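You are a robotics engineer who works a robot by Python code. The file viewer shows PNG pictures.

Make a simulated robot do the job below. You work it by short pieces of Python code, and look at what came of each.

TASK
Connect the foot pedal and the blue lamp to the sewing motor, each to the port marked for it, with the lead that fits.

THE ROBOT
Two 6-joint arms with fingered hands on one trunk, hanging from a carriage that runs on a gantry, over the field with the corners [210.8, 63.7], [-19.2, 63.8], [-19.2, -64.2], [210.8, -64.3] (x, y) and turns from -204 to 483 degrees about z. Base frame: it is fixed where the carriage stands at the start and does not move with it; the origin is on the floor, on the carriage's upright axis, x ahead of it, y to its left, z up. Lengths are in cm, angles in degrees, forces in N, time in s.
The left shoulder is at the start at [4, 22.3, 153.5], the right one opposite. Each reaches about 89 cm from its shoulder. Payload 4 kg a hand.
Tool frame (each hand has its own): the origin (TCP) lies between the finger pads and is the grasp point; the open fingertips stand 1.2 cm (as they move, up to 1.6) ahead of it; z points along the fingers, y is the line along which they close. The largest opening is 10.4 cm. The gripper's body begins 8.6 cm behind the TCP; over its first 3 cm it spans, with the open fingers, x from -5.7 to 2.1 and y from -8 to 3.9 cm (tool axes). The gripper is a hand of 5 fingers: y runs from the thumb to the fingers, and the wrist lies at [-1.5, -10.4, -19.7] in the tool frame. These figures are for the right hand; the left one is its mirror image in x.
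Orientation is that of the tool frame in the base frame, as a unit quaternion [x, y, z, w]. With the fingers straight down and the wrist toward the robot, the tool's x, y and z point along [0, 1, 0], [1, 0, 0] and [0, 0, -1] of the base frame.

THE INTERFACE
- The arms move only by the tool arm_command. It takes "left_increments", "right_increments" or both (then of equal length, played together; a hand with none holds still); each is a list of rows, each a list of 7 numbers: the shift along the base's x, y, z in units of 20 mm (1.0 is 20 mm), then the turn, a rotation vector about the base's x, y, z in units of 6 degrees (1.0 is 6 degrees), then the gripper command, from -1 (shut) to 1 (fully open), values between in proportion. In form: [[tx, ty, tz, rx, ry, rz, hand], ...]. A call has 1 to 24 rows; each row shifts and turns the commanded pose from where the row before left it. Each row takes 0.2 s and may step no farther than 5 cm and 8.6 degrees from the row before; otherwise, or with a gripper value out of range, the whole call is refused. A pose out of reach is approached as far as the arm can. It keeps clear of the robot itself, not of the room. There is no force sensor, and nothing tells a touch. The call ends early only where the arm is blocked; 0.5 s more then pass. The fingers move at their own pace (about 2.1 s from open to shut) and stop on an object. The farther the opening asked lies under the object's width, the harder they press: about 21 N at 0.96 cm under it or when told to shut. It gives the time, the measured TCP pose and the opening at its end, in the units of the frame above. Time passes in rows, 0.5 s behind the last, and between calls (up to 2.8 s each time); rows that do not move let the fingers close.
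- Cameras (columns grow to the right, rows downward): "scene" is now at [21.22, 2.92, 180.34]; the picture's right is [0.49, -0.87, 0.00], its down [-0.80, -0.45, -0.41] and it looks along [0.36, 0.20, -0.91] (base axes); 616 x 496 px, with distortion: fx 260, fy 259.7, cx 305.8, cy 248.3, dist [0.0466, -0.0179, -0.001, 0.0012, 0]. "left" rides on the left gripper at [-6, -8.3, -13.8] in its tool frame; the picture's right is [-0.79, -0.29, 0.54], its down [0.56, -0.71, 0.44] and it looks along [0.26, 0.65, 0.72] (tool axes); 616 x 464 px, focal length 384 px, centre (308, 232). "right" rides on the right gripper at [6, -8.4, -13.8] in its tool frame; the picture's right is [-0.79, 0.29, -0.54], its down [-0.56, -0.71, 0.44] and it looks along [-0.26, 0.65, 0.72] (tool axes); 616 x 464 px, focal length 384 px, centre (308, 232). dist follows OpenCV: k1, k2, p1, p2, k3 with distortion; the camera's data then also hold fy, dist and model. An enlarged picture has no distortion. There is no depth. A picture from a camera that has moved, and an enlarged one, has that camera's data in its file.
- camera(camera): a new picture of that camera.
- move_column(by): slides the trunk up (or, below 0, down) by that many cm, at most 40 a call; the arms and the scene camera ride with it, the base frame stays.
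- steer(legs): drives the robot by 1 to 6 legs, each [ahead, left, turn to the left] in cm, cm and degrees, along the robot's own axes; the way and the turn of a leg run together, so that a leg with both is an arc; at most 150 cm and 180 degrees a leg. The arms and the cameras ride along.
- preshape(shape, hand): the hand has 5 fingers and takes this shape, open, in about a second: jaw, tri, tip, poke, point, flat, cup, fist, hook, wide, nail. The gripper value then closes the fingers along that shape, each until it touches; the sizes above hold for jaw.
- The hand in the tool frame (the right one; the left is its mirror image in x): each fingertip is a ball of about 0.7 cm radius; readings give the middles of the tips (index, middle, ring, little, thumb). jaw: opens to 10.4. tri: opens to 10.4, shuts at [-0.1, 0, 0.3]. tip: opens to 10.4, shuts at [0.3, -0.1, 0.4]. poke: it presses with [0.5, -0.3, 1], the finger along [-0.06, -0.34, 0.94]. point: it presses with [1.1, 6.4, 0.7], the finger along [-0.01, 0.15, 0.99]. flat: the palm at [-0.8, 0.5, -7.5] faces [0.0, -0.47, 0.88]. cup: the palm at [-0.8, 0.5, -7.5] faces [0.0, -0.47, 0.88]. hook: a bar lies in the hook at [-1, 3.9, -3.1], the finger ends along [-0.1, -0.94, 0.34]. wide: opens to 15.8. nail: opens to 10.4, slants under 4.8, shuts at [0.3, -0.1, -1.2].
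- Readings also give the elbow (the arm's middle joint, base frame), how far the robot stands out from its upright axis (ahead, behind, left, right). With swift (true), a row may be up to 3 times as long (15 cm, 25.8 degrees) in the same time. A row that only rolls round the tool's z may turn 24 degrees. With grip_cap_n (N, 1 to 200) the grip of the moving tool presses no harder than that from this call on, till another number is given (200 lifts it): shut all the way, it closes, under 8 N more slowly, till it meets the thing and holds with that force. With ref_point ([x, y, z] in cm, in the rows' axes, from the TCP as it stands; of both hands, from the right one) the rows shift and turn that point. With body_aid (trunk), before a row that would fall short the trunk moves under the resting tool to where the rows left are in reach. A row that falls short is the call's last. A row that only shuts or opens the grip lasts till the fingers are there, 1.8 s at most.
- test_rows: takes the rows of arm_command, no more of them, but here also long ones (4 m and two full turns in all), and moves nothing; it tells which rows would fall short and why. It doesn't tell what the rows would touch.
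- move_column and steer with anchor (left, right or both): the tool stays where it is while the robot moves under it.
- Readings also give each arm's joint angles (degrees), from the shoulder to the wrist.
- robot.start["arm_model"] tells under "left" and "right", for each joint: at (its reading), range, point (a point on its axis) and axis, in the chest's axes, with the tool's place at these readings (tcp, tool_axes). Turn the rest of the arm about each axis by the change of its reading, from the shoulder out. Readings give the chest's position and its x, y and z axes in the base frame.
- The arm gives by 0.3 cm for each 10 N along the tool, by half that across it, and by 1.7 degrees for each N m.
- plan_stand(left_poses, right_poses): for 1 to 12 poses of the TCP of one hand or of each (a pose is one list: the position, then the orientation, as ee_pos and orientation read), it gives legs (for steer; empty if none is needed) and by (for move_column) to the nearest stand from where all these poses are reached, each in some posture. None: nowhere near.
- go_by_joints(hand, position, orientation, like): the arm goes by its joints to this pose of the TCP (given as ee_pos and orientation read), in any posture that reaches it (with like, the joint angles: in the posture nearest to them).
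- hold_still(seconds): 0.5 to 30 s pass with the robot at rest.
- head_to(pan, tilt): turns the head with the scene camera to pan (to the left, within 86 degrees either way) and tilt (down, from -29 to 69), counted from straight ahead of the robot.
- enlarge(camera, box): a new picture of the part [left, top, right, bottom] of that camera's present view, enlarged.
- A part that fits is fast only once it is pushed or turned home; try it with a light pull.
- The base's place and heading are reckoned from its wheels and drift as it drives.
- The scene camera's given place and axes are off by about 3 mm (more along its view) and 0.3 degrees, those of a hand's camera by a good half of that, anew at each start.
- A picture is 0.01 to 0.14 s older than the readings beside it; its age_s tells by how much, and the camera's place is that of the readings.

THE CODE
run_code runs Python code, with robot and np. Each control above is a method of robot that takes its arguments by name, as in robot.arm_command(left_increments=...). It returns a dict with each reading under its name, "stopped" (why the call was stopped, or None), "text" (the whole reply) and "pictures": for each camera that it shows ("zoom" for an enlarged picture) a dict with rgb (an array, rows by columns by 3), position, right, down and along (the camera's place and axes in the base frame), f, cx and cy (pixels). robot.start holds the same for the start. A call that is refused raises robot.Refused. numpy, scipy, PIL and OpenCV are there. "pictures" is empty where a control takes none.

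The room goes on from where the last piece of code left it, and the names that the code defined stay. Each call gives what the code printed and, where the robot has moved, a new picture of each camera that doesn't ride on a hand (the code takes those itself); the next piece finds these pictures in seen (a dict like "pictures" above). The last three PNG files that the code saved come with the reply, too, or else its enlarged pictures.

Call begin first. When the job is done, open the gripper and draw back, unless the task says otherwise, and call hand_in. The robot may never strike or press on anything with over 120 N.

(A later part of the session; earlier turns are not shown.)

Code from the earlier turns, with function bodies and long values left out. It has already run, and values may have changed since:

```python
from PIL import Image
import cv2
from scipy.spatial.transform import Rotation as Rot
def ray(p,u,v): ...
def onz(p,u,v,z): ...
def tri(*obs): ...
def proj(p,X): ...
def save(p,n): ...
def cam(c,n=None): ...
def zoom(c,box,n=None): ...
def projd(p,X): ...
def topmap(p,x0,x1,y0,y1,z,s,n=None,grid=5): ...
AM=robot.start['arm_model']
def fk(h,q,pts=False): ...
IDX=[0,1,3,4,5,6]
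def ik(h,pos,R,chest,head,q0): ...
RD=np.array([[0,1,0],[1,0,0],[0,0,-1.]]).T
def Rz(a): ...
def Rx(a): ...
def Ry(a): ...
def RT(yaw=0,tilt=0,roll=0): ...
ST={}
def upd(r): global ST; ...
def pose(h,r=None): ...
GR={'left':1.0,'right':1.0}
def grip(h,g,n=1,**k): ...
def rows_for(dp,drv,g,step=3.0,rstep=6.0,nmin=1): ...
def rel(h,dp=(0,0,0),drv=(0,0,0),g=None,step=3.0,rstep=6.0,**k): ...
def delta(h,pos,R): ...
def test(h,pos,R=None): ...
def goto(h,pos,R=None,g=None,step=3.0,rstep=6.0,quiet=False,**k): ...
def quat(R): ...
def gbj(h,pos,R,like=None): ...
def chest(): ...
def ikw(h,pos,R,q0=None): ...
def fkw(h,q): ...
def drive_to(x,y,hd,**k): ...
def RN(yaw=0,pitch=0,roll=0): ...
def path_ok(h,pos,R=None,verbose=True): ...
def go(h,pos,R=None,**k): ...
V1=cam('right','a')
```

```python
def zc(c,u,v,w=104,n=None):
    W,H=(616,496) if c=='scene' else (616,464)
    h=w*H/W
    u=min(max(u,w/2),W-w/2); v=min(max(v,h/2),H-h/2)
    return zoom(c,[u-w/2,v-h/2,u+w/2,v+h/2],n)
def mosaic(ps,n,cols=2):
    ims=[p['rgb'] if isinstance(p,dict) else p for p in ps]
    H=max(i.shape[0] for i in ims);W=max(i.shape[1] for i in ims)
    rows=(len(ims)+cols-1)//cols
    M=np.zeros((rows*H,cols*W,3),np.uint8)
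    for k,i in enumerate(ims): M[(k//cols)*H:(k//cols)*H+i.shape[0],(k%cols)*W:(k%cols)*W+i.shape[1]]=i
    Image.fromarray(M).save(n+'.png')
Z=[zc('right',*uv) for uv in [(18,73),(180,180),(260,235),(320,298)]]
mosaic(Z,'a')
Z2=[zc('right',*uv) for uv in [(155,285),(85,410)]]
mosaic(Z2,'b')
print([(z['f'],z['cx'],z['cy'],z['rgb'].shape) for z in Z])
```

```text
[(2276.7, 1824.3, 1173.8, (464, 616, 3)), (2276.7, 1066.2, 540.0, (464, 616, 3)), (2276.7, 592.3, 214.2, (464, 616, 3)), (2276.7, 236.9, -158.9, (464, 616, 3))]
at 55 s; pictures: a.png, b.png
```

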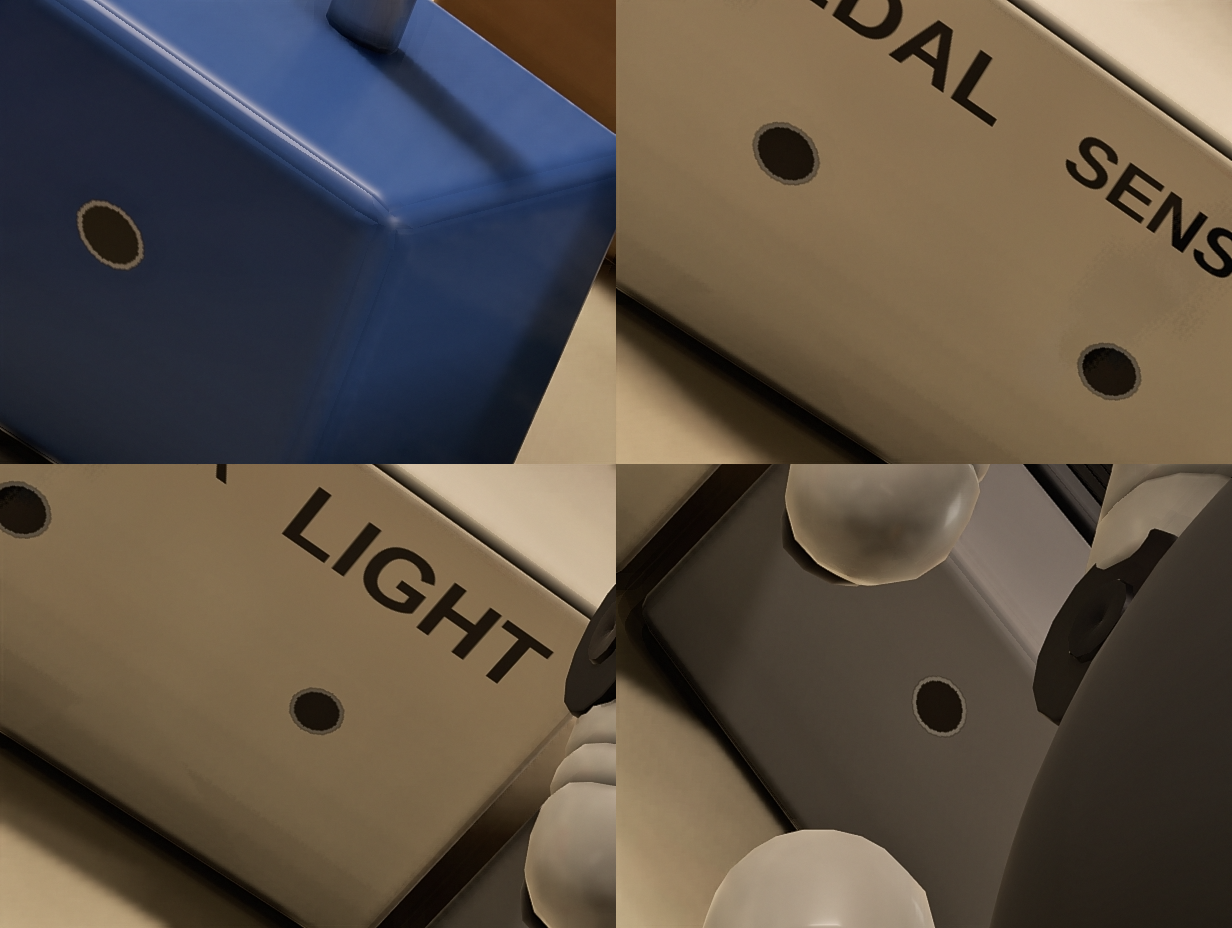

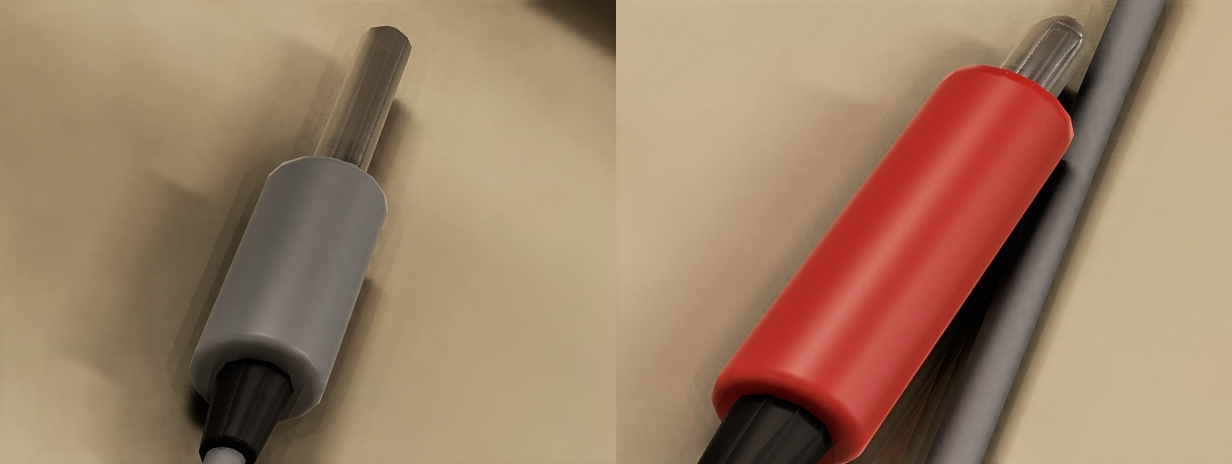

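```python
from scipy import ndimage as ndi
def blob(p,uv=None,win=70,dbg=False):
    g=cv2.GaussianBlur(p['rgb'].astype(np.float32).mean(2),(0,0),1.2)
    u,v=int(uv[0]),int(uv[1])
    c=np.median(g[max(v-5,0):v+6,max(u-5,0):u+6])
    # radial search for the bright rim
    pts=[]
    for a in np.linspace(0,2*np.pi,48,endpoint=False):
        rr=np.arange(4,win,0.25); xs=u+rr*np.cos(a); ys=v+rr*np.sin(a)
        s=ndi.map_coordinates(g,[ys,xs],order=1,mode='nearest')
        d=np.gradient(s); idx=np.where(s>c+14)[0]
        if len(idx)==0: continue
        i=idx[0]; lo=max(i-10,0); j=lo+np.argmax(d[lo:i+10])
        pts.append((xs[j],ys[j]))
    pts=np.array(pts,np.float32)
    for it in range(3):
        (cx,cy),(a,b),th=cv2.fitEllipse(pts)
        t=np.radians(th);d=pts-[cx,cy];x=d@[np.cos(t),np.sin(t)];y=d@[-np.sin(t),np.cos(t)]
        e=np.abs(np.hypot(x/(a/2),y/(b/2))-1); k=e<max(0.04,2.5*np.median(e)); pts=pts[k]
    return np.array([cx,cy]),(a,b,th),pts
OB={'lamp':[],'PEDAL':[],'SENSOR':[],'LIGHT':[],'pedal':[]}
for n,z_,uv in [('lamp',Z[0],(110,234)),('PEDAL',Z[1],(170,153)),('SENSOR',Z[1],(494,371)),('LIGHT',Z[2],(317,247)),('pedal',Z[3],(323,242))]:
    c,e,pts=blob(z_,uv);OB[n].append((z_,c,pts));print(n,c,np.array(e),len(pts))
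def onplane(p,u,v,P0,n):
    o,d=ray(p,u,v); return o+d*((np.array(P0)-o)@n)/(d@n)
G={n:onplane(OB[n][0][0],*OB[n][0][1],(0,49.3,0),np.array([0,1,0])) for n in OB}
G['pedal']=onplane(OB['pedal'][0][0],*OB['pedal'][0][1],(63.3,46.8,0),np.array([0.55,0.83,0]))
print(G)
go('right',(46,37,88),RN(-10,22))
V2=cam('right','a')
print({n:proj(V2,G[n]) for n in G})
```

```text
lamp [109.86 234.47] [ 43.97  68.15 137.93] 48
PEDAL [169.55 153.29] [ 47.04  61.05 128.96] 48
SENSOR [492.87 371.24] [ 45.05  56.06 121.08] 48
LIGHT [316.2  246.81] [ 37.75  45.85 110.81] 48
pedal [322.83 242.05] [ 43.89  53.57 151.39] 48
{'lamp': array([36.29, 49.3 , 81.92]), 'PEDAL': array([47.2 , 49.3 , 81.92]), 'SENSOR': array([52.15, 49.3 , 81.93]), 'LIGHT': array([57.09, 49.3 , 81.92]), 'pedal': array([63.77, 46.49, 82.06])}
right at [46.29 37.21 87.98] err [-0.29 -0.21  0.02] [0.14 0.2  0.33] q [-7.3, -8.7, 0.0, 84.9, -33.2, -20.8, 27.7]
{'lamp': array([112.43, 171.55]), 'PEDAL': array([252.87, 246.76]), 'SENSOR': array([303.54, 273.82]), 'LIGHT': array([347.93, 297.67]), 'pedal': array([409.79, 349.53])}
at 56 s; pictures: scene, a.png
```

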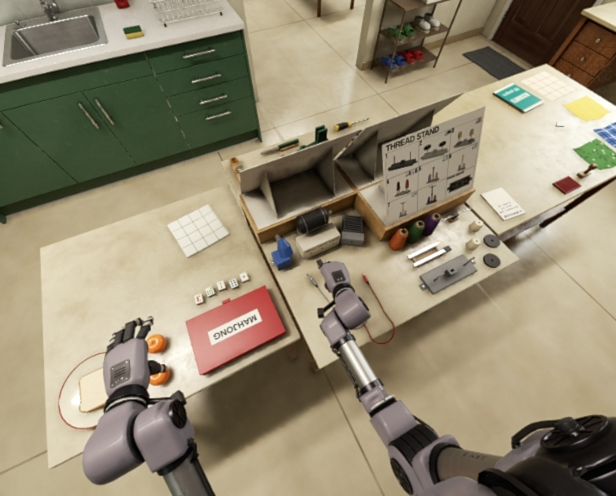

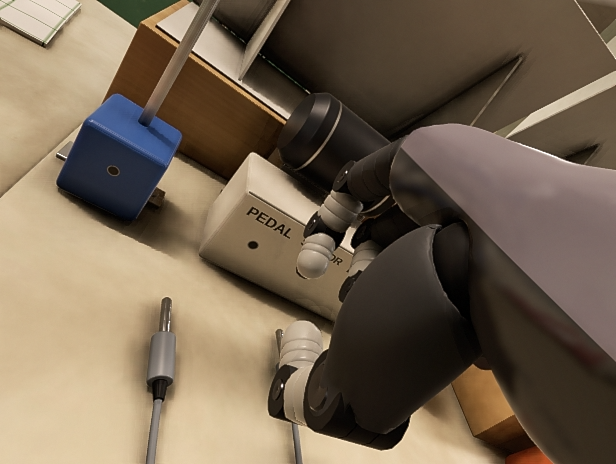

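```python
def settle(t=0.6): return upd(robot.hold_still(seconds=t))
def see_port(c,n,V,OBd=None,win=70):
    OBd=OB if OBd is None else OBd
    uv=projd(V,G[n]); z_=zc(c,*uv); uv=proj(z_,G[n])
    # move to darkest blob nearby
    g=cv2.GaussianBlur(z_['rgb'].astype(np.float32).mean(2),(0,0),7)-cv2.GaussianBlur(z_['rgb'].astype(np.float32).mean(2),(0,0),25)
    u,v=int(uv[0]),int(uv[1]); w=35
    sub=g[max(v-w,0):v+w,max(u-w,0):u+w]; i,j=np.unravel_index(sub.argmin(),sub.shape)
    cc,e,pts=blob(z_,(j+max(u-w,0),i+max(v-w,0)),win); cc,e,pts=blob(z_,cc,win)
    OBd.setdefault(n,[]).append((z_,cc,pts)); print(n,'pred',uv,'found',cc,np.array(e),len(pts))
    im=z_['rgb'].copy()
    for q in pts: cv2.circle(im,(int(round(q[0])),int(round(q[1]))),1,(0,255,0),-1)
    u,v=int(np.clip(cc[0],100,im.shape[1]-100)),int(np.clip(cc[1],100,im.shape[0]-100))
    return im[v-100:v+100,u-100:u+100]
print(pose('right')[0]); settle(); print(pose('right')[0])
V2=cam('right')
ims=[see_port('right',n,V2) for n in ['lamp','PEDAL']]
go('right',(66,33,91),RN(-8,18)); settle(); V3=cam('right','a')
ims+=[see_port('right',n,V3) for n in ['PEDAL','SENSOR','LIGHT','pedal']]
mosaic(ims,'b',3)
for n in OB: print(n,tri(*[(o[0],*o[1]) for o in OB[n]]))
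```

```text
[46.29 37.21 87.98]
[46.29 37.19 87.97]
lamp pred [308.14 230.35] found [301.68 218.12] [ 48.36  66.87 117.52] 48
PEDAL pred [309.59 231.32] found [301.19 215.93] [44.32 57.3  94.6 ] 48
right at [65.84 33.19 91.03] err [ 0.16 -0.19 -0.03] [ 0.07 -0.68 -0.09] q [-13.6, 24.7, 0.0, 95.3, 9.6, -27.3, 18.6]
PEDAL pred [ 89.19 230.98] found [105.24 239.05] [ 48.28  77.32 127.79] 48
SENSOR pred [310.1  232.44] found [325.63 239.12] [ 45.63  66.62 124.36] 48
LIGHT pred [309.83 231.34] found [325.12 236.96] [ 38.15  52.05 118.19] 48
pedal pred [308.85 232.58] found [328.05 238.75] [ 39.85  53.76 154.82] 47
lamp (array([36.16, 49.56, 81.8 ]), array([0.04, 0.04]))
PEDAL (array([47.16, 49.78, 81.65]), array([0.05, 0.08, 0.06]))
SENSOR (array([52.17, 50.1 , 81.39]), array([0.01, 0.01]))
LIGHT (array([57.26, 50.14, 81.37]), array([0.01, 0.01]))
pedal (array([64.26, 47.45, 81.36]), array([0., 0.]))
at 59 s; pictures: scene, a.png, b.png
```

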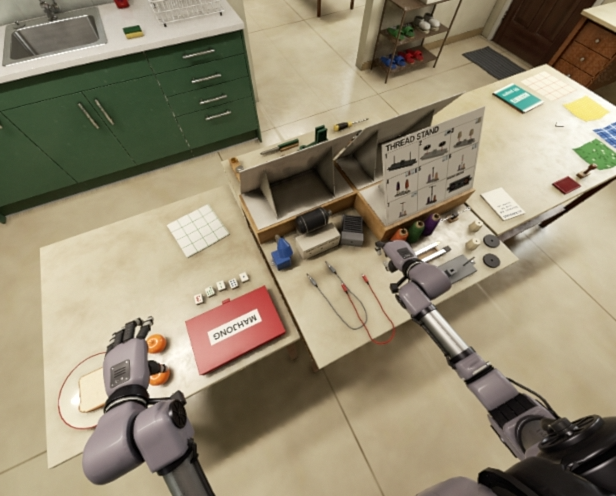

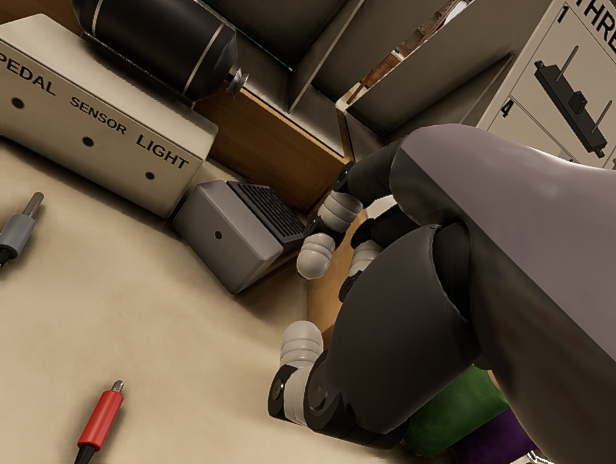

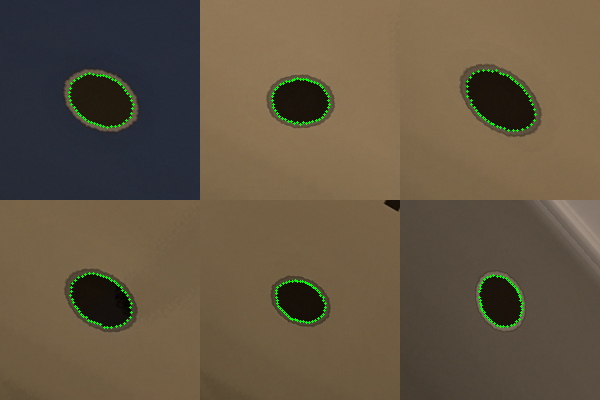

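```python
for n in OB:
    X,_=tri(*[(o[0],*o[1]) for o in OB[n]]); G[n]=X
    nn=np.array([0,1.,0]) if n!='pedal' else np.array([0.55,0.835,0])
    out=[]
    for z_,c,pts in OB[n]:
        P=np.array([onplane(z_,*q,X,nn) for q in pts]); e1=np.cross(nn,[0,0,1])
        (cx,cy),(a,b),th=cv2.fitEllipse(np.c_[(P-X)@e1,P[:,2]-X[2]].astype(np.float32)*100)
        out.append((round(a/100,3),round(b/100,3),round(th)))
    print(n,X,out)
Z3=[zc('right',20,225),zc('right',105,415),zc('right',230,235,160)]
mosaic(Z3,'a')
topmap(V3,45,75,28,58,79.1,25,'m')
```

```text
lamp [36.16 49.56 81.8 ] [(0.65, 0.663, 87), (0.644, 0.661, 93)]
PEDAL [47.16 49.78 81.65] [(0.746, 0.755, 100), (0.736, 0.751, 100), (0.744, 0.758, 88)]
SENSOR [52.17 50.1  81.39] [(0.752, 0.763, 89), (0.754, 0.767, 88)]
LIGHT [57.26 50.14 81.37] [(0.663, 0.671, 64), (0.661, 0.674, 95)]
pedal [64.26 47.45 81.36] [(0.756, 0.761, 92), (0.749, 0.766, 85)]
at 59 s; pictures: a.png, m.png
```

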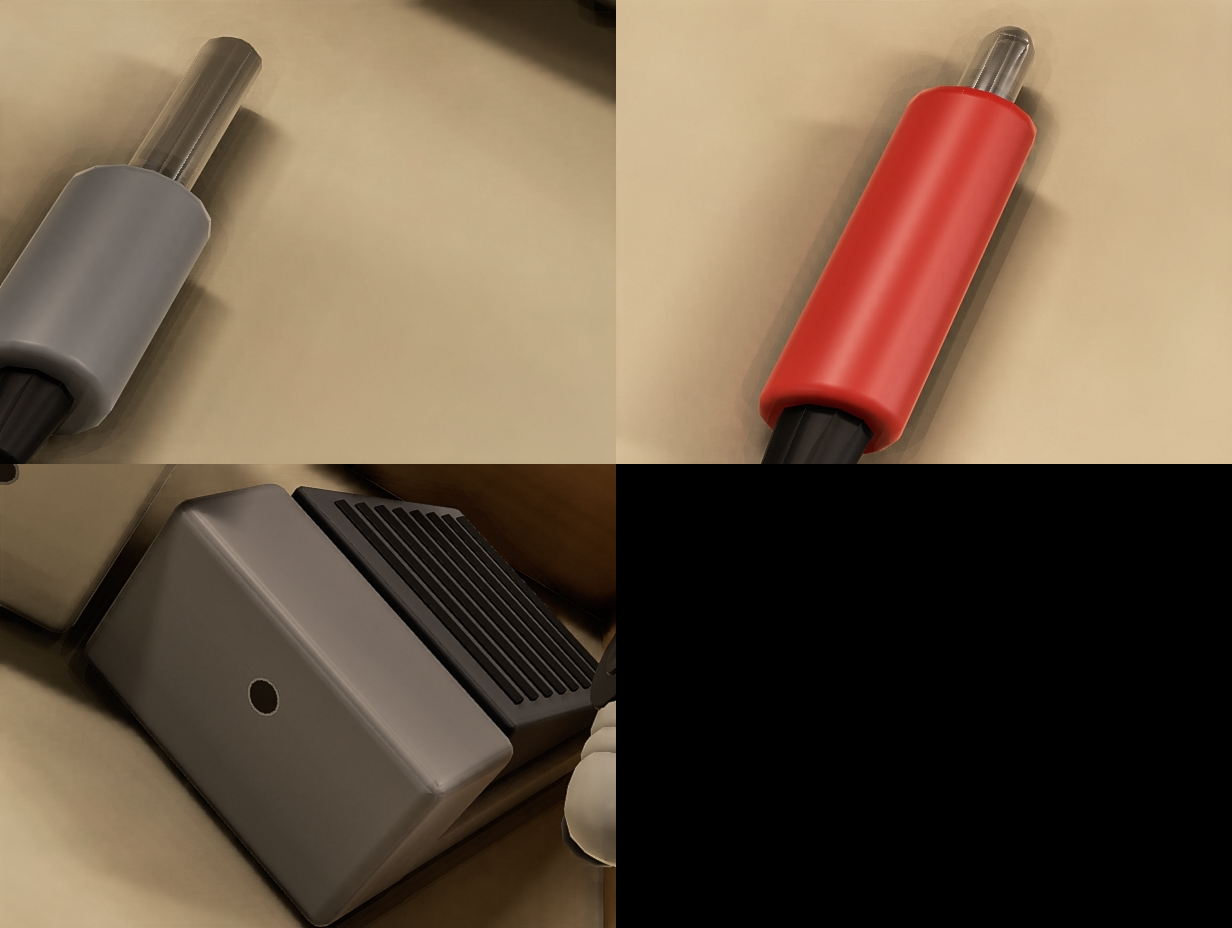

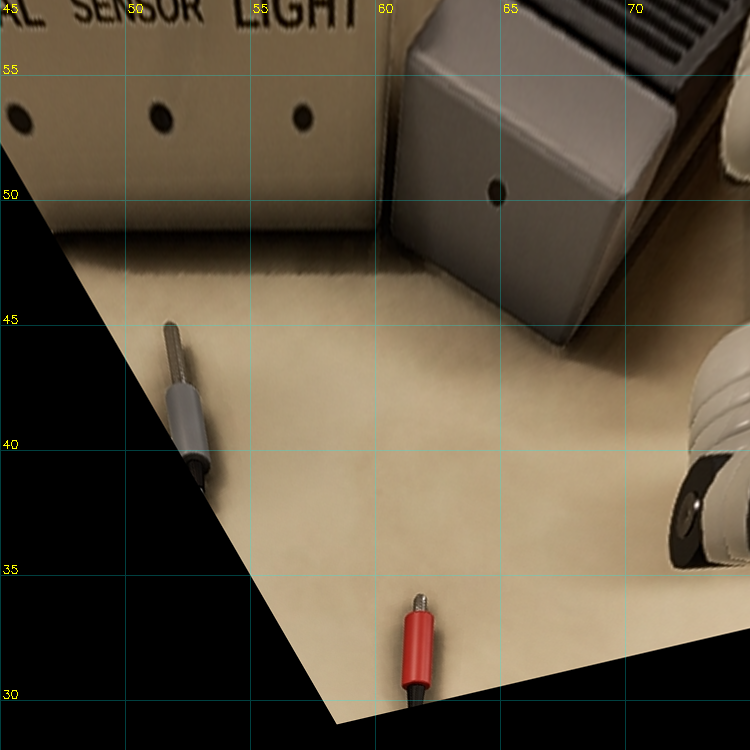

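```python
go('right',(56,33,97),RN(0,20))
go('right',(46,36,99),RN(25,35)); settle(); V4=cam('right','a')
Sx=zc('scene',300,255,103,'b')
```

```text
right at [55.89 32.76 96.93] err [0.11 0.24 0.07] [-0.28  0.66  0.23] q [-16.1, 14.2, 0.0, 113.1, 7.5, -39.4, 6.5]
right at [46.03 36.24 99.02] err [-0.03 -0.24 -0.02] [ 0.1  -0.17 -0.13] q [-12.4, 13.8, 0.0, 113.3, 50.3, -35.2, -37.9]
at 63 s; pictures: scene, a.png, b.png
```

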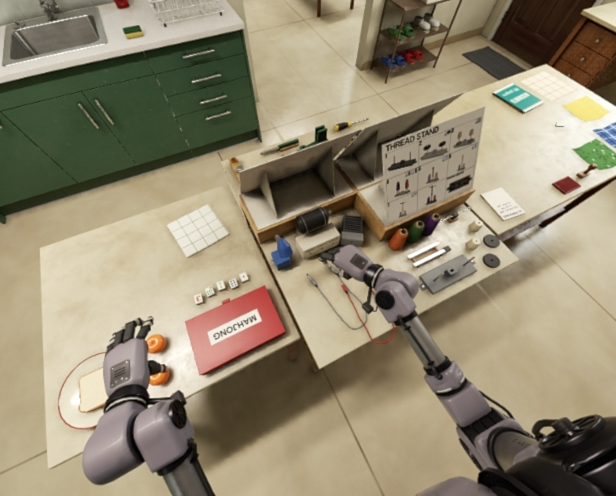

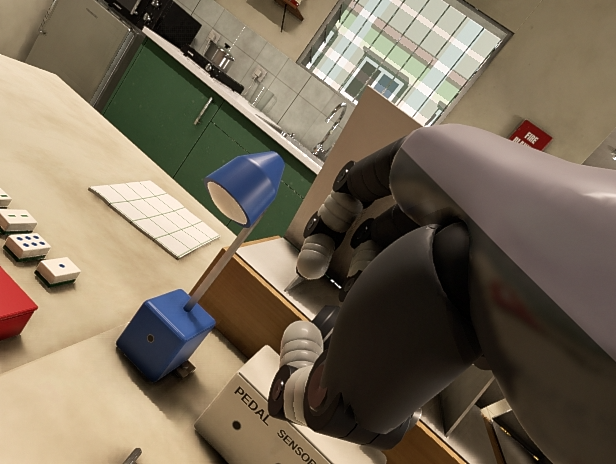

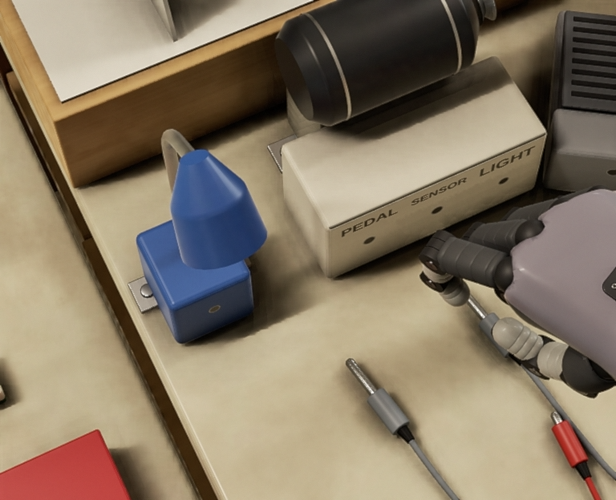

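```python
ex=np.array([1.,0,0])
for uv in [(228,203),(216,186),(240,221),(272,160)]: print(uv,onplane(V4,*uv,(36.2,0,0),ex))
for uv in [(230,266),(198,155)]: print(uv,onplane(Sx,*uv,(36.2,0,0),ex))
print('port',tri((V4,150.5,339),(Sx,214,309)),'shade',tri((V4,272,160),(Sx,198,155)))
go('right',(56,33,98),RN(0,10))
go('right',(58,38,92),RN(0,-15)); settle(); V5=cam('right','a')
go('right',(64,42,92),RN(-25,-15)); settle(); V6=cam('right','b')
```

```text
(228, 203) [36.2  46.07 97.45]
(216, 186) [36.2  42.78 98.83]
(240, 221) [36.2  50.58 95.51]
(272, 160) [ 36.2  48.2 101.7]
(230, 266) [36.2  45.83 94.45]
(198, 155) [ 36.2   48.52 102.46]
port (array([36.08, 49.86, 81.28]), array([0.16, 0.16])) shade (array([ 36.15,  48.85, 101.69]), array([0.19, 0.19]))
right at [56.05 32.88 98.01] err [-0.05  0.12 -0.01] [-0.21 -0.02  0.23] q [-10.6, 15.5, 0.0, 115.5, 10.9, -57.1, 6.4]
right at [57.91 37.88 91.92] err [0.09 0.12 0.08] [ 0.29 -0.24 -0.08] q [14.1, 11.7, 0.0, 85.4, 12.8, -77.9, -2.6]
right at [64.03 42.06 92.07] err [-0.03 -0.06 -0.07] [-0.04  0.06  0.15] q [22.7, 14.4, 0.0, 70.6, 5.9, -73.0, 19.8]
at 68 s; pictures: scene, a.png, b.png
```

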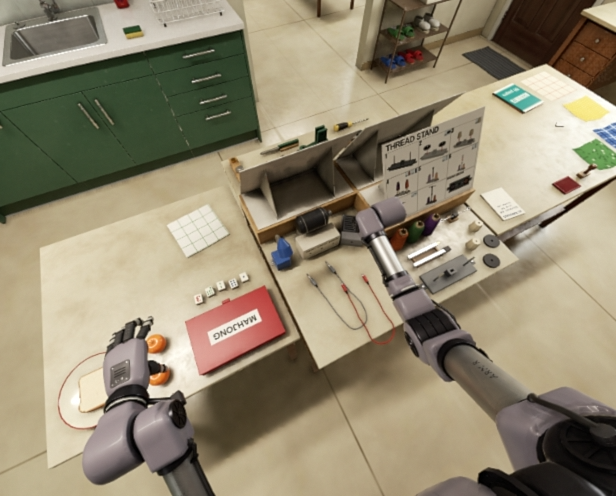

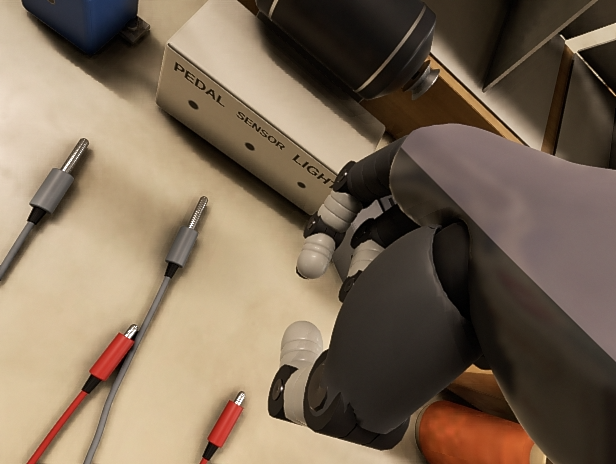

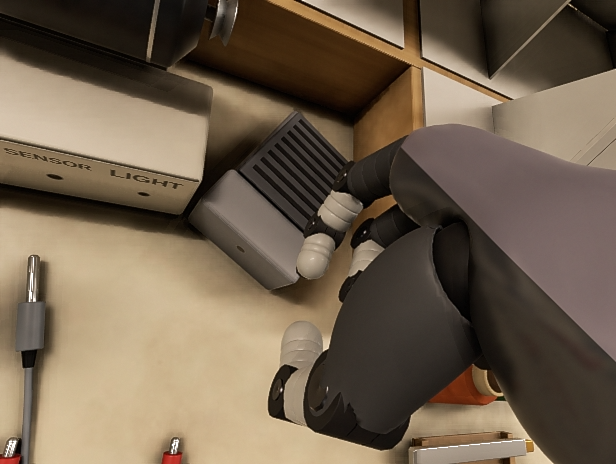

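```python
print('greyR tip',tri((V1,168,252),(V3,39,194),(V5,204,198),(V6,34,257)))
print('greyL tip',tri((V1,41,190),(V2,166,299),(V5,85,141)))
print('redR tip',tri((V3,119,382),(V5,242,393),(V6,176,438)))
print('redL tip',tri((V1,108,376),(V5,134,326),(V6,14,439)))
print('motor BL',tri((V1,109,175),(V2,199,254),(V5,156,102)))
print('motor BR',tri((V1,267,278),(V3,166,219),(V6,182,214)))
print('motor TL',tri((V1,143,106),(V2,246,186),(V5,168,42)))
for n,uv5 in [('PEDAL',(193,104)),('SENSOR',(249,146)),('LIGHT',(301,185))]:
    extra=[(V5,*uv5)]+({'SENSOR':[(V6,55,176)],'LIGHT':[(V6,143,194)]}.get(n,[]))
    print(n,tri(*[(o[0],*o[1]) for o in OB[n]],*extra))
print('pedal',tri(*[(o[0],*o[1]) for o in OB['pedal']],(V6,240,249)))
CAMP={'right':np.array([6,-8.4,-13.8]),'left':np.array([-6,-8.3,-13.8])}
def camtool(h,p):
    t,R=pose(h); return R.T@(p['position']-t), R.T@np.array([p['right'],p['down'],p['along']]).T
CT={}
for h in ['left','right']:
    CT[h]=camtool(h,cam(h)); print(h,CT[h])
topmap(V5,38,68,25,52,79.1,28,'m')
```

```text
greyR tip (array([51.64, 45.33, 78.72]), array([0.06, 0.03, 0.08, 0.05]))
greyL tip (array([42.82, 43.74, 78.95]), array([0.08, 0.04, 0.11]))
redR tip (array([61.85, 34.46, 78.46]), array([0.03, 0.07, 0.09]))
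redL tip (array([52.82, 34.89, 78.54]), array([0.03, 0.08, 0.05]))
motor BL (array([44.37, 49.92, 78.37]), array([0.09, 0.08, 0.06]))
motor BR (array([60.15, 50.12, 78.04]), array([0.01, 0.04, 0.03]))
motor TL (array([44.21, 50.19, 85.31]), array([0.21, 0.3 , 0.16]))
PEDAL (array([47.18, 49.78, 81.65]), array([0.06, 0.09, 0.05, 0.03]))
SENSOR (array([52.17, 49.89, 81.53]), array([0.01, 0.05, 0.07, 0.08]))
LIGHT (array([57.21, 49.83, 81.58]), array([0.01, 0.07, 0.08, 0.13]))
pedal (array([64.1 , 47.19, 81.54]), array([0.03, 0.1 , 0.13]))
left (array([ -6.04,  -8.44, -13.91]), array([[-0.79,  0.56,  0.26],
       [-0.29, -0.71,  0.65],
       [ 0.54,  0.44,  0.72]]))
right (array([  6.17,  -8.35, -13.92]), array([[-0.79, -0.56, -0.26],
       [ 0.29, -0.71,  0.65],
       [-0.54,  0.44,  0.72]]))
at 68 s; pictures: m.png
```

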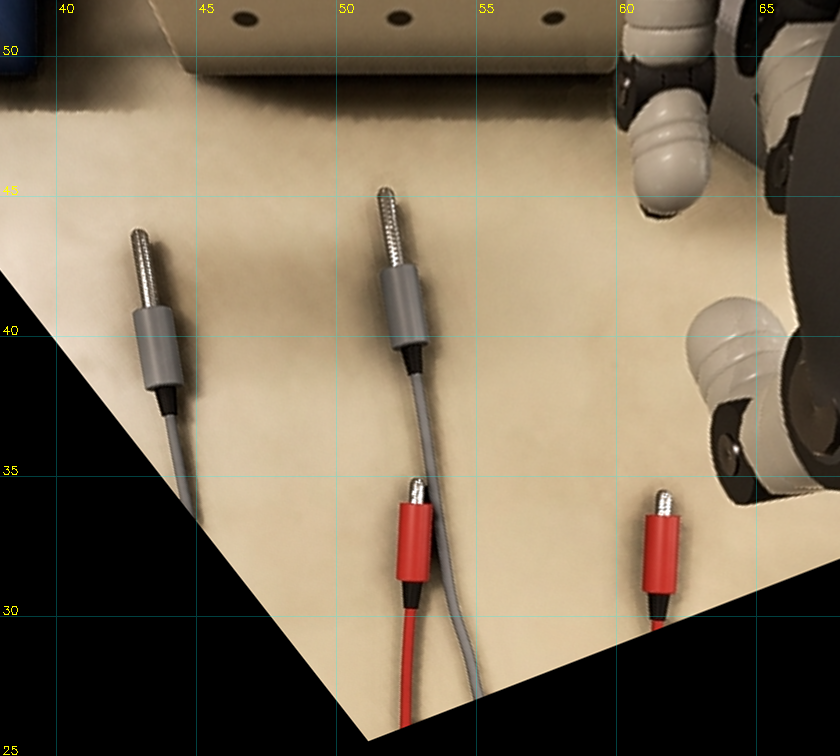

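```python
ZT=78.1
def nrm(v): v=np.array(v,float); return v/np.linalg.norm(v)
def graspframe(h,tilt,I=(0.73,1.39,0.47),T=(0.03,-1.33,0.28)):
    I=np.array(I,float);T=np.array(T,float); s=1 if h=='right' else -1
    I[0]*=s;T[0]*=s
    yg=nrm(I-T); a=np.array([s*np.cos(np.radians(tilt)),0,np.sin(np.radians(tilt))]); a=nrm(a-(a@yg)*yg)
    dn=np.cross(a,yg)*s
    return (I+T)/2,a,dn   # pinch point, plug axis, 'down' in tool frame
def hand_for(h,P,yaw,tilt,roll=0,pitch=0,gf=None):
    m,a,dn=gf or graspframe(h,tilt)
    Wm=Rz(yaw)@Rx(pitch)@Ry(roll)
    A=Wm@np.array([0,1.,0]);D=Wm@np.array([0,0,-1.])
    R=np.array([A,D,np.cross(A,D)]).T@np.array([a,dn,np.cross(a,dn)])
    return np.array(P,float)-R@m,R
def margin(h,q):
    rg=np.array(AM[h]['range'])[IDX]; return min((q[IDX]-rg[:,0]).min(),(rg[:,1]-q[IDX]).min())
def look_pose(h,C,target,roll,uv=(308,232)):
    cp,CR=CT[h]
    d=nrm(np.array(target,float)-C); dc=nrm([(uv[0]-308)/384.4,(uv[1]-232)/384.4,1]); dt=CR@dc
    up=np.array([0,0,1.]); u=nrm(up-(up@d)*d); u=Rot.from_rotvec(d*np.radians(roll)).apply(u)
    ut=nrm([0,0.72,-0.65]); ut=nrm(ut-(ut@dt)*dt)
    R=np.array([d,u,np.cross(d,u)]).T@np.array([dt,ut,np.cross(dt,ut)])
    return np.array(C,float)-R@cp,R
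c,hd=chest()
for cz in [143.5,135,128]:
  cc=np.array([c[0],c[1],cz]); print('cz',cz)
  for P,yaw in [((43.7,39.2,78.8),10),((47.2,48,81.6),0),((47.2,43,81.6),0)]:
    t,R=hand_for('right',P,yaw,33); q,e=ik('right',t,R,cc,hd,[0,0,0,80,-40,-50,130]); print(' R',q,round(e,2))
  for C in [(12,34,90),(18,30,90),(22,24,90)]:
    for roll in [0,-30,30]:
        t,R=look_pose('left',np.array(C,float),(47,49,82),roll,(420,200)); q,e=ik('left',t,R,cc,hd,[10,0,0,70,60,-40,-40]); print(' L',C,roll,t,q,round(e,2))
```

```text
cz 143.5
 R [ 10.88 -13.8    0.    42.67 -72.87 -50.28 153.53] 0.0
 R [ 38.48 -10.55   0.     4.41 -71.3  -52.48 172.  ] 0.17
 R [ 19.97 -12.39   0.    36.68 -66.46 -58.28 156.28] 0.0
 L (12, 34, 90) 0 [23.68 45.91 85.19] [  37.54   -3.15    0.     21.79   91.21  -56.68 -119.08] 1.32
 L (12, 34, 90) -30 [23.75 44.18 82.29] [ 35.2   -3.04   0.    21.79  90.92 -53.1  -91.55] 3.18
 L (12, 34, 90) 30 [24.35 46.1  88.5 ] [  26.62   -5.18    0.     46.46   82.22  -59.1  -133.13] 0.0
 L (18, 30, 90) 0 [27.34 43.71 84.89] [  23.44   -8.48    0.     43.67   85.55  -46.16 -109.26] 0.0
 L (18, 30, 90) -30 [27.67 41.99 82.  ] [ 31.62  -6.46   0.    22.    98.91 -45.73 -97.19] 1.04
 L (18, 30, 90) 30 [28.02 44.05 88.18] [  15.32  -12.66    0.     62.06   72.01  -47.33 -125.28] 0.0
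 L (22, 24, 90) 0 [28.36 39.34 84.96] [   6.19  -14.66    0.     66.46   76.7   -35.36 -101.43] 0.0
 L (22, 24, 90) -30 [29.04 37.73 82.06] [ 10.9  -11.12   0.    52.34  92.93 -35.15 -87.27] 0.0
 L (22, 24, 90) 30 [28.95 39.81 88.25] [   1.87  -19.85    0.     76.43   64.46  -37.3  -122.52] 0.0
cz 135
 R [  4.54 -18.47   0.    67.64 -65.27 -58.28 132.34] 0.0
 R [ 24.23 -14.11   0.    47.45 -60.35 -66.73 142.22] 0.0
 R [ 14.03 -15.89   0.    62.02 -61.39 -68.04 137.17] 0.0
 L (12, 34, 90) 0 [23.68 45.91 85.19] [ 23.23  -5.     0.    62.01  74.85 -61.48 -89.21] 0.0
 L (12, 34, 90) -30 [23.75 44.18 82.29] [ 27.05  -3.34   0.    48.54  81.08 -60.07 -69.88] 0.0
 L (12, 34, 90) 30 [24.35 46.1  88.5 ] [  18.16   -8.      0.     75.27   68.31  -63.85 -110.5 ] 0.0
 L (18, 30, 90) 0 [27.34 43.71 84.89] [ 12.96 -13.32   0.    74.98  62.18 -51.38 -82.08] 0.0
 L (18, 30, 90) -30 [27.67 41.99 82.  ] [ 14.54 -10.79   0.    66.27  69.52 -48.92 -60.36] 0.0
 L (18, 30, 90) 30 [28.02 44.05 88.18] [   9.69  -17.86    0.     83.96   54.53  -54.71 -106.31] 0.0
 L (22, 24, 90) 0 [28.36 39.34 84.96] [ -0.46 -21.88   0.    88.28  51.99 -42.59 -79.52] 0.0
 L (22, 24, 90) -30 [29.04 37.73 82.06] [  0.45 -18.35   0.    81.35  60.45 -39.23 -56.55] 0.0
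 L (22, 24, 90) 30 [28.95 39.81 88.25] [  -1.22  -23.      0.     92.52   53.48  -47.42 -109.1 ] 1.69
cz 128
 R [  3.22 -22.66   0.    81.89 -63.22 -64.54 119.33] 0.0
 R [ 22.6  -16.5    0.    63.   -58.54 -74.74 130.04] 0.0
 R [ 13.46 -18.81   0.    75.56 -60.54 -75.16 125.67] 0.0
 L (12, 34, 90) 0 [23.68 45.91 85.19] [ 19.74  -6.89   0.    79.58  66.28 -65.93 -74.27] 0.0
 L (12, 34, 90) -30 [23.75 44.18 82.29] [ 20.19  -5.17   0.    72.24  70.37 -63.81 -51.22] 0.0
 L (12, 34, 90) 30 [24.35 46.1  88.5 ] [ 16.94 -10.3    0.    89.02  61.02 -69.13 -98.09] 0.0
 L (18, 30, 90) 0 [27.34 43.71 84.89] [ 10.78 -17.17   0.    89.33  51.03 -58.19 -69.59] 0.0
 L (18, 30, 90) -30 [27.67 41.99 82.  ] [ 10.44 -14.49   0.    83.66  56.29 -54.97 -45.18] 0.0
 L (18, 30, 90) 30 [28.02 44.05 88.18] [  8.99 -22.39   0.    96.05  44.72 -62.32 -96.29] 0.0
 L (22, 24, 90) 0 [28.36 39.34 84.96] [ -0.65 -23.     0.    98.87  47.81 -51.65 -71.12] 1.72
 L (22, 24, 90) -30 [29.04 37.73 82.06] [ -2.31 -23.     0.    95.09  47.88 -47.14 -44.82] 0.49
 L (22, 24, 90) 30 [28.95 39.81 88.25] [  -0.25  -23.      0.    102.25   51.01  -56.69 -100.21] 3.74
at 68 s; pictures: none, as the robot has not moved
```

```python
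print('box corner',tri((V4,37,309),(Sx,97,431)))
go('right',(56,34,102),RN(-15,0))
upd(robot.move_column(by=-7))
upd(robot.preshape(shape='tip',hand='right')); grip('right',-0.45)
upd(robot.preshape(shape='fist',hand='left'))
TILT=33
t,R=hand_for('right',(44.5,37,90),10,TILT)
print(t,R,test('right',t,R))
go('right',t,R)
print(ST['text'])
```

```text
box corner (array([26.31, 47.38, 76.83]), array([0.13, 0.13]))
right at [ 55.91  33.91 101.92] err [0.09 0.09 0.08] [-0.18  0.37  0.06] q [0.5, 8.2, 0.0, 116.0, -1.9, -80.4, 15.8]
[44.44 36.48 90.11] [[ 0.11  0.99 -0.03]
 [ 0.83 -0.07  0.55]
 [ 0.54 -0.08 -0.84]] right hand would fall short: row 8, 9, 10, 11, 12, 13, 14, 15 (row 8: the arm would meet the robot's body; short by 0.7 cm and 4.0 degrees; the last pose is in reach with the trunk moved by 5.0 cm; with body_aid the robot looks for a place from which the rows are in reach)
right fingertips at the last pose, as now bent (base frame): [[46.6, 37.0, 90.0], [44.0, 32.9, 93.6], [43.6, 31.2, 93.4], [43.2, 29.6, 93.0], [42.1, 36.7, 90.1]]
right hand would fall short: row 8, 9, 10, 11, 12, 13, 14, 15 (row 8: the arm would meet the robot's body; short by 0.7 cm and 4.0 degrees; the last pose is in reach with the trunk moved by 5.0 cm; with body_aid the robot looks for a place from which the rows are in reach)
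right fingertips at the last pose, as now bent (base frame): [[46.6, 37.0, 90.0], [44.0, 32.9, 93.6], [43.6, 31.2, 93.4], [43.2, 29.6, 93.0], [42.1, 36.7, 90.1]]
Traceback (most recent call last):
  File "code21", line 10, in <module>
    go('right',t,R)
    ~~^^^^^^^^^^^^^
  File "code12", line 9, in go
    if not path_ok(h,pos,R): raise RuntimeError('path not ok')
                             ^^^^^^^^^^^^^^^^^^^^^^^^^^^^^^^^^
RuntimeError: path not ok
at 76 s; pictures: scene
```

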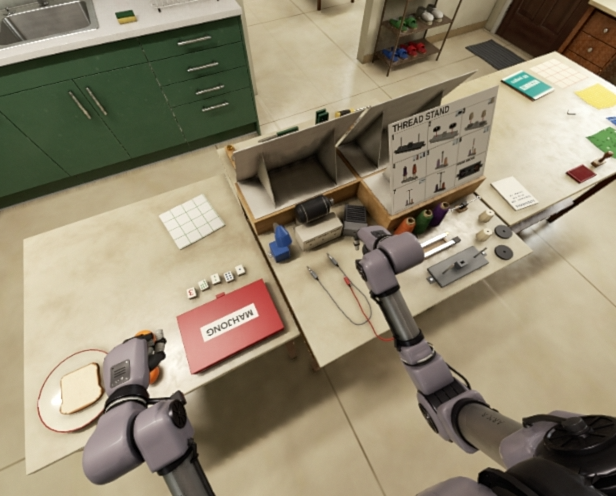

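```python
drive_to(14.5,-10,88.5)
print(pose('right')[0],pose('left')[0])
t,R=hand_for('right',(44.5,37,88),10,TILT)
print(test('right',t,R))
def test_seq(h,poses):
    p0,R0=pose(h);rows=[]
    for p,R in poses:
        rows.append(list(map(float,np.r_[(p-p0)/2,Rot.from_matrix(R@R0.T).as_rotvec(degrees=True)/6,GR[h]])));p0,R0=p,R
    return robot.test_rows(**{h+'_increments':rows})['text']
print(test_seq('right',[hand_for('right',P,y,TILT) for P,y in [((44.5,37,88),10),((43.7,39.2,78.8),10),((43.7,39.2,84),10),((47.2,43,81.6),0),((47.2,48.5,81.6),0),((47.2,40,88),0)]]))
```

```text
(array([ 14.32, -10.04, 136.46]), 88.49874374749872) [14.44, -9.97, 88.3]
[48.67 35.96 94.91] [-9.5  35.68 99.06]
right hand would fall short: row 14, 15 (row 14: the arm would meet the robot's body; short by 0.5 cm and 6.0 degrees; another posture of the arm reaches the last pose; with body_aid the robot looks for a place from which the rows are in reach)
right fingertips at the last pose, as now bent (base frame): [[46.6, 37.0, 87.9], [44.1, 33.0, 91.5], [43.6, 31.3, 91.3], [43.2, 29.6, 91.0], [42.2, 36.7, 88.0]]
right hand would fall short: row 1, 2, 3 (row 1: the arm would meet the robot's body; short by 1.2 cm and 13.0 degrees; another posture of the arm reaches the last pose; with body_aid the robot looks for a place from which the rows are in reach)
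right fingertips at the last pose, as now bent (base frame): [[49.3, 39.7, 87.9], [46.1, 36.2, 91.4], [45.3, 34.6, 91.3], [44.6, 33.0, 90.9], [44.8, 40.2, 88.0]]
at 77 s; pictures: scene
```

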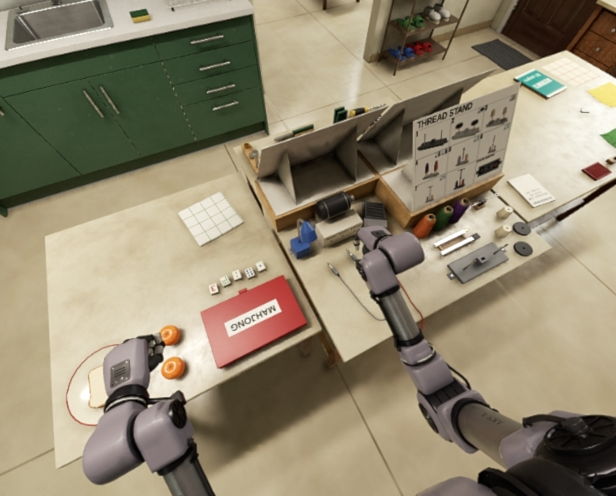

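```python
p0,R0=pose('right'); dp,drv=delta('right',t,R); q=ST['right_joint angles']
for s in np.linspace(0,1,16):
    q,e=ikw('right',p0+dp*s,Rot.from_rotvec(drv*s,degrees=True).as_matrix()@R0,q)
    print(round(s*15),q,round(e,2),fk('right',q,True)[2][3])
print(test_seq('right',[hand_for('right',P,y,TILT) for P,y in [((47,41,88),0)]]))
print(test_seq('right',[hand_for('right',P,y,TILT) for P,y in [((47,41,88),0),((43.7,39.2,84),10),((43.7,39.2,78.8),10),((43.7,39.2,84),10),((47.2,43,81.6),0),((47.2,48.5,81.6),0),((47.2,40,88),0)]]))
```

```text
0 [  0.73   8.74   0.   116.01  -1.2  -80.81  16.02] 0.0 [  7.46 -27.53 -33.97]
1 [ -0.25   7.08   0.   115.53  -4.5  -78.64  21.21] 0.0 [  6.88 -26.54 -34.16]
2 [ -1.14   5.34   0.   114.91  -7.92 -76.53  26.52] 0.0 [  6.35 -25.5  -34.32]
3 [ -1.94   3.56   0.   114.13 -11.44 -74.5   31.99] 0.0 [  5.87 -24.44 -34.43]
4 [ -2.65   1.76   0.   113.2  -15.04 -72.58  37.65] 0.0 [  5.44 -23.36 -34.5 ]
5 [ -3.26  -0.02   0.   112.11 -18.69 -70.78  43.53] 0.0 [  5.07 -22.29 -34.53]
6 [ -3.78  -1.77   0.   110.89 -22.37 -69.15  49.64] 0.0 [  4.76 -21.24 -34.52]
7 [ -4.19  -3.45   0.   109.53 -26.06 -67.72  55.98] 0.0 [  4.51 -20.23 -34.48]
8 [ -4.51  -5.05   0.   108.05 -29.72 -66.53  62.55] 0.0 [  4.33 -19.27 -34.41]
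9 [ -4.71  -6.56   0.   106.45 -33.31 -65.61  69.32] 0.0 [  4.21 -18.37 -34.32]
10 [ -4.81  -7.97   0.   104.76 -36.79 -64.98  76.24] 0.0 [  4.17 -17.53 -34.21]
11 [ -4.78  -9.28   0.   102.99 -40.11 -64.67  83.28] 0.0 [  4.19 -16.75 -34.1 ]
12 [ -4.64 -10.49   0.   101.14 -43.22 -64.67  90.37] 0.0 [  4.29 -16.04 -33.97]
13 [ -4.37 -11.59   0.    99.24 -46.08 -64.98  97.47] 0.0 [  4.45 -15.39 -33.84]
14 [ -3.99 -12.6    0.    97.3  -48.63 -65.57 104.52] 0.0 [  4.69 -14.8  -33.71]
15 [ -3.49 -13.51   0.    95.31 -50.86 -66.43 111.5 ] 0.0 [  4.99 -14.26 -33.58]
every row is in reach
right fingertips at the last pose, as now bent (base frame): [[49.1, 40.7, 87.9], [45.9, 37.2, 91.4], [45.1, 35.6, 91.3], [44.4, 34.0, 90.9], [44.6, 41.2, 88.0]]
right hand would fall short: row 2, 3, 4 (row 2: the arm would meet the robot's body; short by 3.1 cm and 6.0 degrees; another posture of the arm reaches the last pose; with body_aid the robot looks for a place from which the rows are in reach)
right fingertips at the last pose, as now bent (base frame): [[49.3, 39.7, 87.9], [46.1, 36.2, 91.4], [45.3, 34.6, 91.3], [44.6, 33.0, 90.9], [44.8, 40.2, 88.0]]
at 77 s; pictures: scene
```

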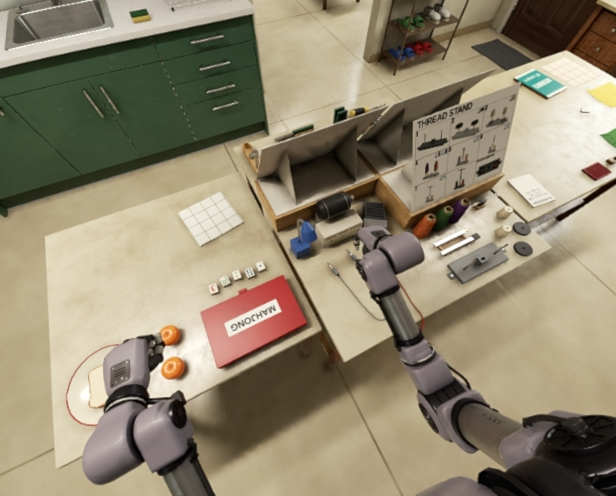

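```python
upd(robot.move_column(by=4)); drive_to(12,-9,88.5)
seq=[hand_for('right',P,y,TILT) for P,y in [((44.5,37,87),10),((43.7,39.2,78.8),10),((43.7,39.2,84),10),((47.2,43,81.6),0),((47.2,48.5,81.6),0),((47.2,40,88),0)]]
tx=test_seq('right',seq);print(tx)
q=ST['right_joint angles']
for t,R in seq:
    q,e=ikw('right',t,R,q);print(q,round(e,2))
if 'fall short' not in tx:
    go('right',*seq[0]); settle(); V=cam('right','a')
```

```text
(array([ 12.13,  -8.87, 140.68]), 88.49301639903298) [12.05, -8.66, 88.7]
every row is in reach
right fingertips at the last pose, as now bent (base frame): [[49.3, 39.7, 88.1], [46.1, 36.2, 91.7], [45.4, 34.5, 91.5], [44.6, 33.0, 91.1], [44.9, 40.2, 88.2]]
[ -5.37  -8.4    0.    88.   -49.17 -60.37 119.18] 0.0
[  1.26  -6.45   0.    64.2  -56.81 -50.21 136.17] 0.0
[ -1.14  -8.14   0.    77.5  -52.04 -56.8  125.33] 0.0
[  9.92  -4.8    0.    59.66 -53.09 -59.49 139.53] 0.0
[ 21.1   -4.2    0.    43.6  -54.65 -56.85 144.41] 0.0
[  2.73  -6.53   0.    81.1  -49.45 -68.41 127.06] 0.0
right at [44.4  36.28 87.24] err [ 0.04  0.2  -0.13] [-0.06  0.12  0.29] q [-5.7, -8.7, 0.0, 88.7, -49.5, -60.7, 119.0]
at 84 s; pictures: scene, a.png
```

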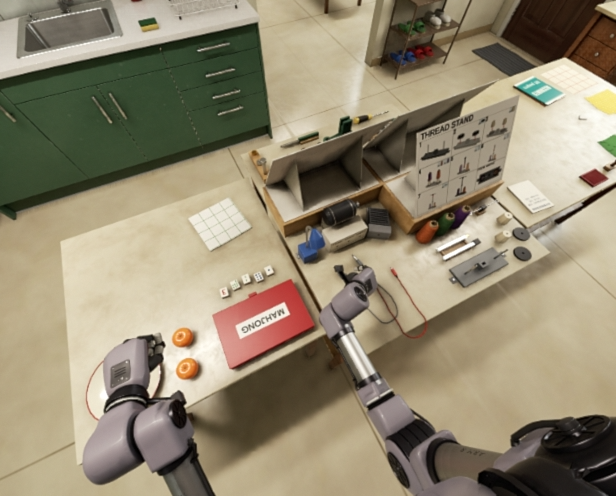

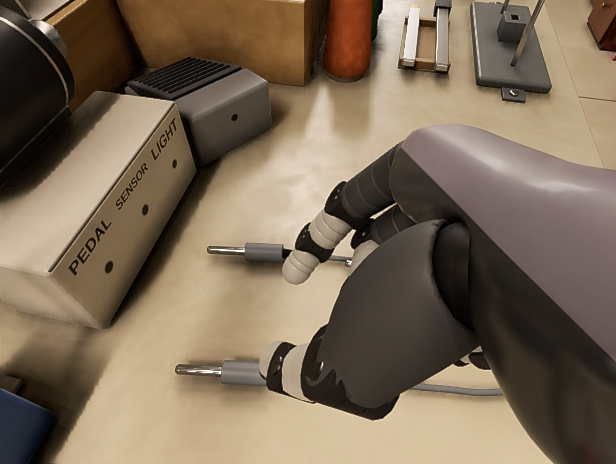

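```python
HB={'left':np.array([[x,y,z] for x in(-2.8,5.8) for y in(-5.2,4.1) for z in(-12.9,-1.2)])}
cands=[]
for C in [(10,33,88),(14,32,88),(14,35,87),(18,31,87),(16,28,88)]:
    for roll in [-30,0,30]:
      for uv in [(420,200),(480,130),(330,130)]:
        t,R=look_pose('left',np.array(C,float),(47,48,82),roll,uv); q,e=ikw('left',t,R,[10,0,0,70,60,-50,-70])
        if e>0.05: continue
        B=t+HB['left']@R.T
        cands.append((C,roll,uv,t,R,q)); print(len(cands)-1,C,roll,uv,t,q,'box',B.min(0)[2].round(1),B.max(0)[:2])
```

```text
0 (10, 33, 88) 0 (420, 200) [22.14 44.77 84.09] [  29.03   -9.85    0.     34.32   88.25  -56.2  -115.93] box 81.3 [25.14 50.91]
1 (10, 33, 88) 0 (480, 130) [19.32 46.88 83.35] [  20.93  -10.45    0.     49.08   82.69  -45.34 -107.48] box 80.7 [22.82 52.87]
2 (10, 33, 88) 0 (330, 130) [21.52 43.1  79.85] [  30.89  -12.98    0.     32.41   66.26  -52.46 -103.48] box 78.2 [25.23 49.61]
3 (10, 33, 88) 30 (420, 200) [22.64 44.88 87.44] [  17.28  -13.76    0.     59.71   75.13  -57.81 -129.63] box 83.6 [25.99 49.51]
4 (10, 33, 88) 30 (480, 130) [20.   47.18 88.32] [  13.41  -13.02    0.     65.19   80.3   -48.37 -130.85] box 84.3 [23.9  50.76]
5 (10, 33, 88) 30 (330, 130) [21.12 45.4  83.12] [  17.72  -17.72    0.     58.92   52.03  -50.83 -117.61] box 80.7 [25.08 49.77]
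6 (14, 32, 88) 0 (420, 200) [25.29 44.53 83.89] [  26.46  -13.53    0.     37.37   86.37  -49.84 -115.28] box 81.1 [28.44 50.65]
7 (14, 32, 88) 0 (480, 130) [22.32 46.44 83.17] [  18.97  -14.54    0.     50.54   79.9   -39.18 -107.38] box 80.6 [25.93 52.35]
8 (14, 32, 88) 0 (330, 130) [24.73 42.8  79.66] [  29.18  -16.65    0.     33.63   63.3   -46.18 -100.88] box 78.1 [28.58 49.37]
9 (14, 32, 88) 30 (420, 200) [25.82 44.69 87.22] [  16.04  -18.11    0.     59.49   71.66  -51.75 -130.03] box 83.5 [29.4  48.89]
10 (14, 32, 88) 30 (480, 130) [23.04 46.81 88.13] [  12.    -17.67    0.     65.14   76.96  -42.65 -132.14] box 84.2 [27.13 50.43]
11 (14, 32, 88) 30 (330, 130) [24.21 45.08 82.93] [  17.05  -22.03    0.     57.23   47.26  -44.32 -115.76] box 80.6 [28.38 49.61]
12 (14, 35, 87) 30 (420, 200) [26.76 46.76 86.58] [  28.59  -15.18    0.     38.33   82.97  -53.49 -141.63] box 82.8 [30.06 51.45]
13 (14, 35, 87) 30 (480, 130) [24.14 49.08 87.45] [  22.37  -14.67    0.     48.41   87.81  -45.53 -141.7 ] box 83.4 [27.99 52.64]
14 (14, 35, 87) 30 (330, 130) [25.28 47.31 82.26] [  28.52  -18.88    0.     38.95   59.89  -43.18 -126.73] box 79.8 [29.2  51.68]
15 (18, 31, 87) 0 (480, 130) [25.22 46.09 82.37] [  20.06  -16.8     0.     44.38   89.14  -33.12 -117.83] box 79.7 [28.84 51.81]
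16 (18, 31, 87) 30 (420, 200) [28.79 44.58 86.46] [  16.5   -20.94    0.     54.48   75.32  -44.67 -136.28] box 82.7 [32.59 48.38]
17 (18, 31, 87) 30 (480, 130) [25.85 46.48 87.34] [  12.13  -20.51    0.     60.49   82.69  -36.42 -140.61] box 83.3 [30.09 50.02]
18 (16, 28, 88) -30 (420, 200) [26.17 40.19 80.98] [ 22.02 -13.49   0.    34.18  96.77 -44.44 -97.31] box 75.9 [28.31 46.89]
19 (16, 28, 88) -30 (480, 130) [23.3  40.85 78.9 ] [ 13.37 -16.     0.    50.35  77.73 -32.97 -79.46] box 74.7 [25.83 47.13]
20 (16, 28, 88) 0 (420, 200) [25.69 41.8  83.91] [  12.87  -17.34    0.     56.91   78.73  -44.35 -107.9 ] box 81.1 [29.   47.79]
21 (16, 28, 88) 0 (480, 130) [22.51 43.35 83.18] [   8.19  -18.51    0.     63.91   73.87  -33.68 -103.37] box 80.6 [26.2 49. ]
22 (16, 28, 88) 0 (330, 130) [25.35 40.02 79.67] [ 15.19 -20.74   0.    53.53  52.88 -43.53 -90.97] box 78.1 [29.33 46.61]
23 (16, 28, 88) 30 (420, 200) [26.19 42.03 87.24] [   6.61  -22.32    0.     70.05   66.99  -46.64 -128.46] box 83.5 [30.13 45.88]
24 (16, 28, 88) 30 (480, 130) [23.18 43.8  88.14] [   3.03  -21.99    0.     74.42   73.54  -37.4  -132.46] box 84.2 [27.54 47.36]
at 84 s; pictures: none, as the robot has not moved
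```

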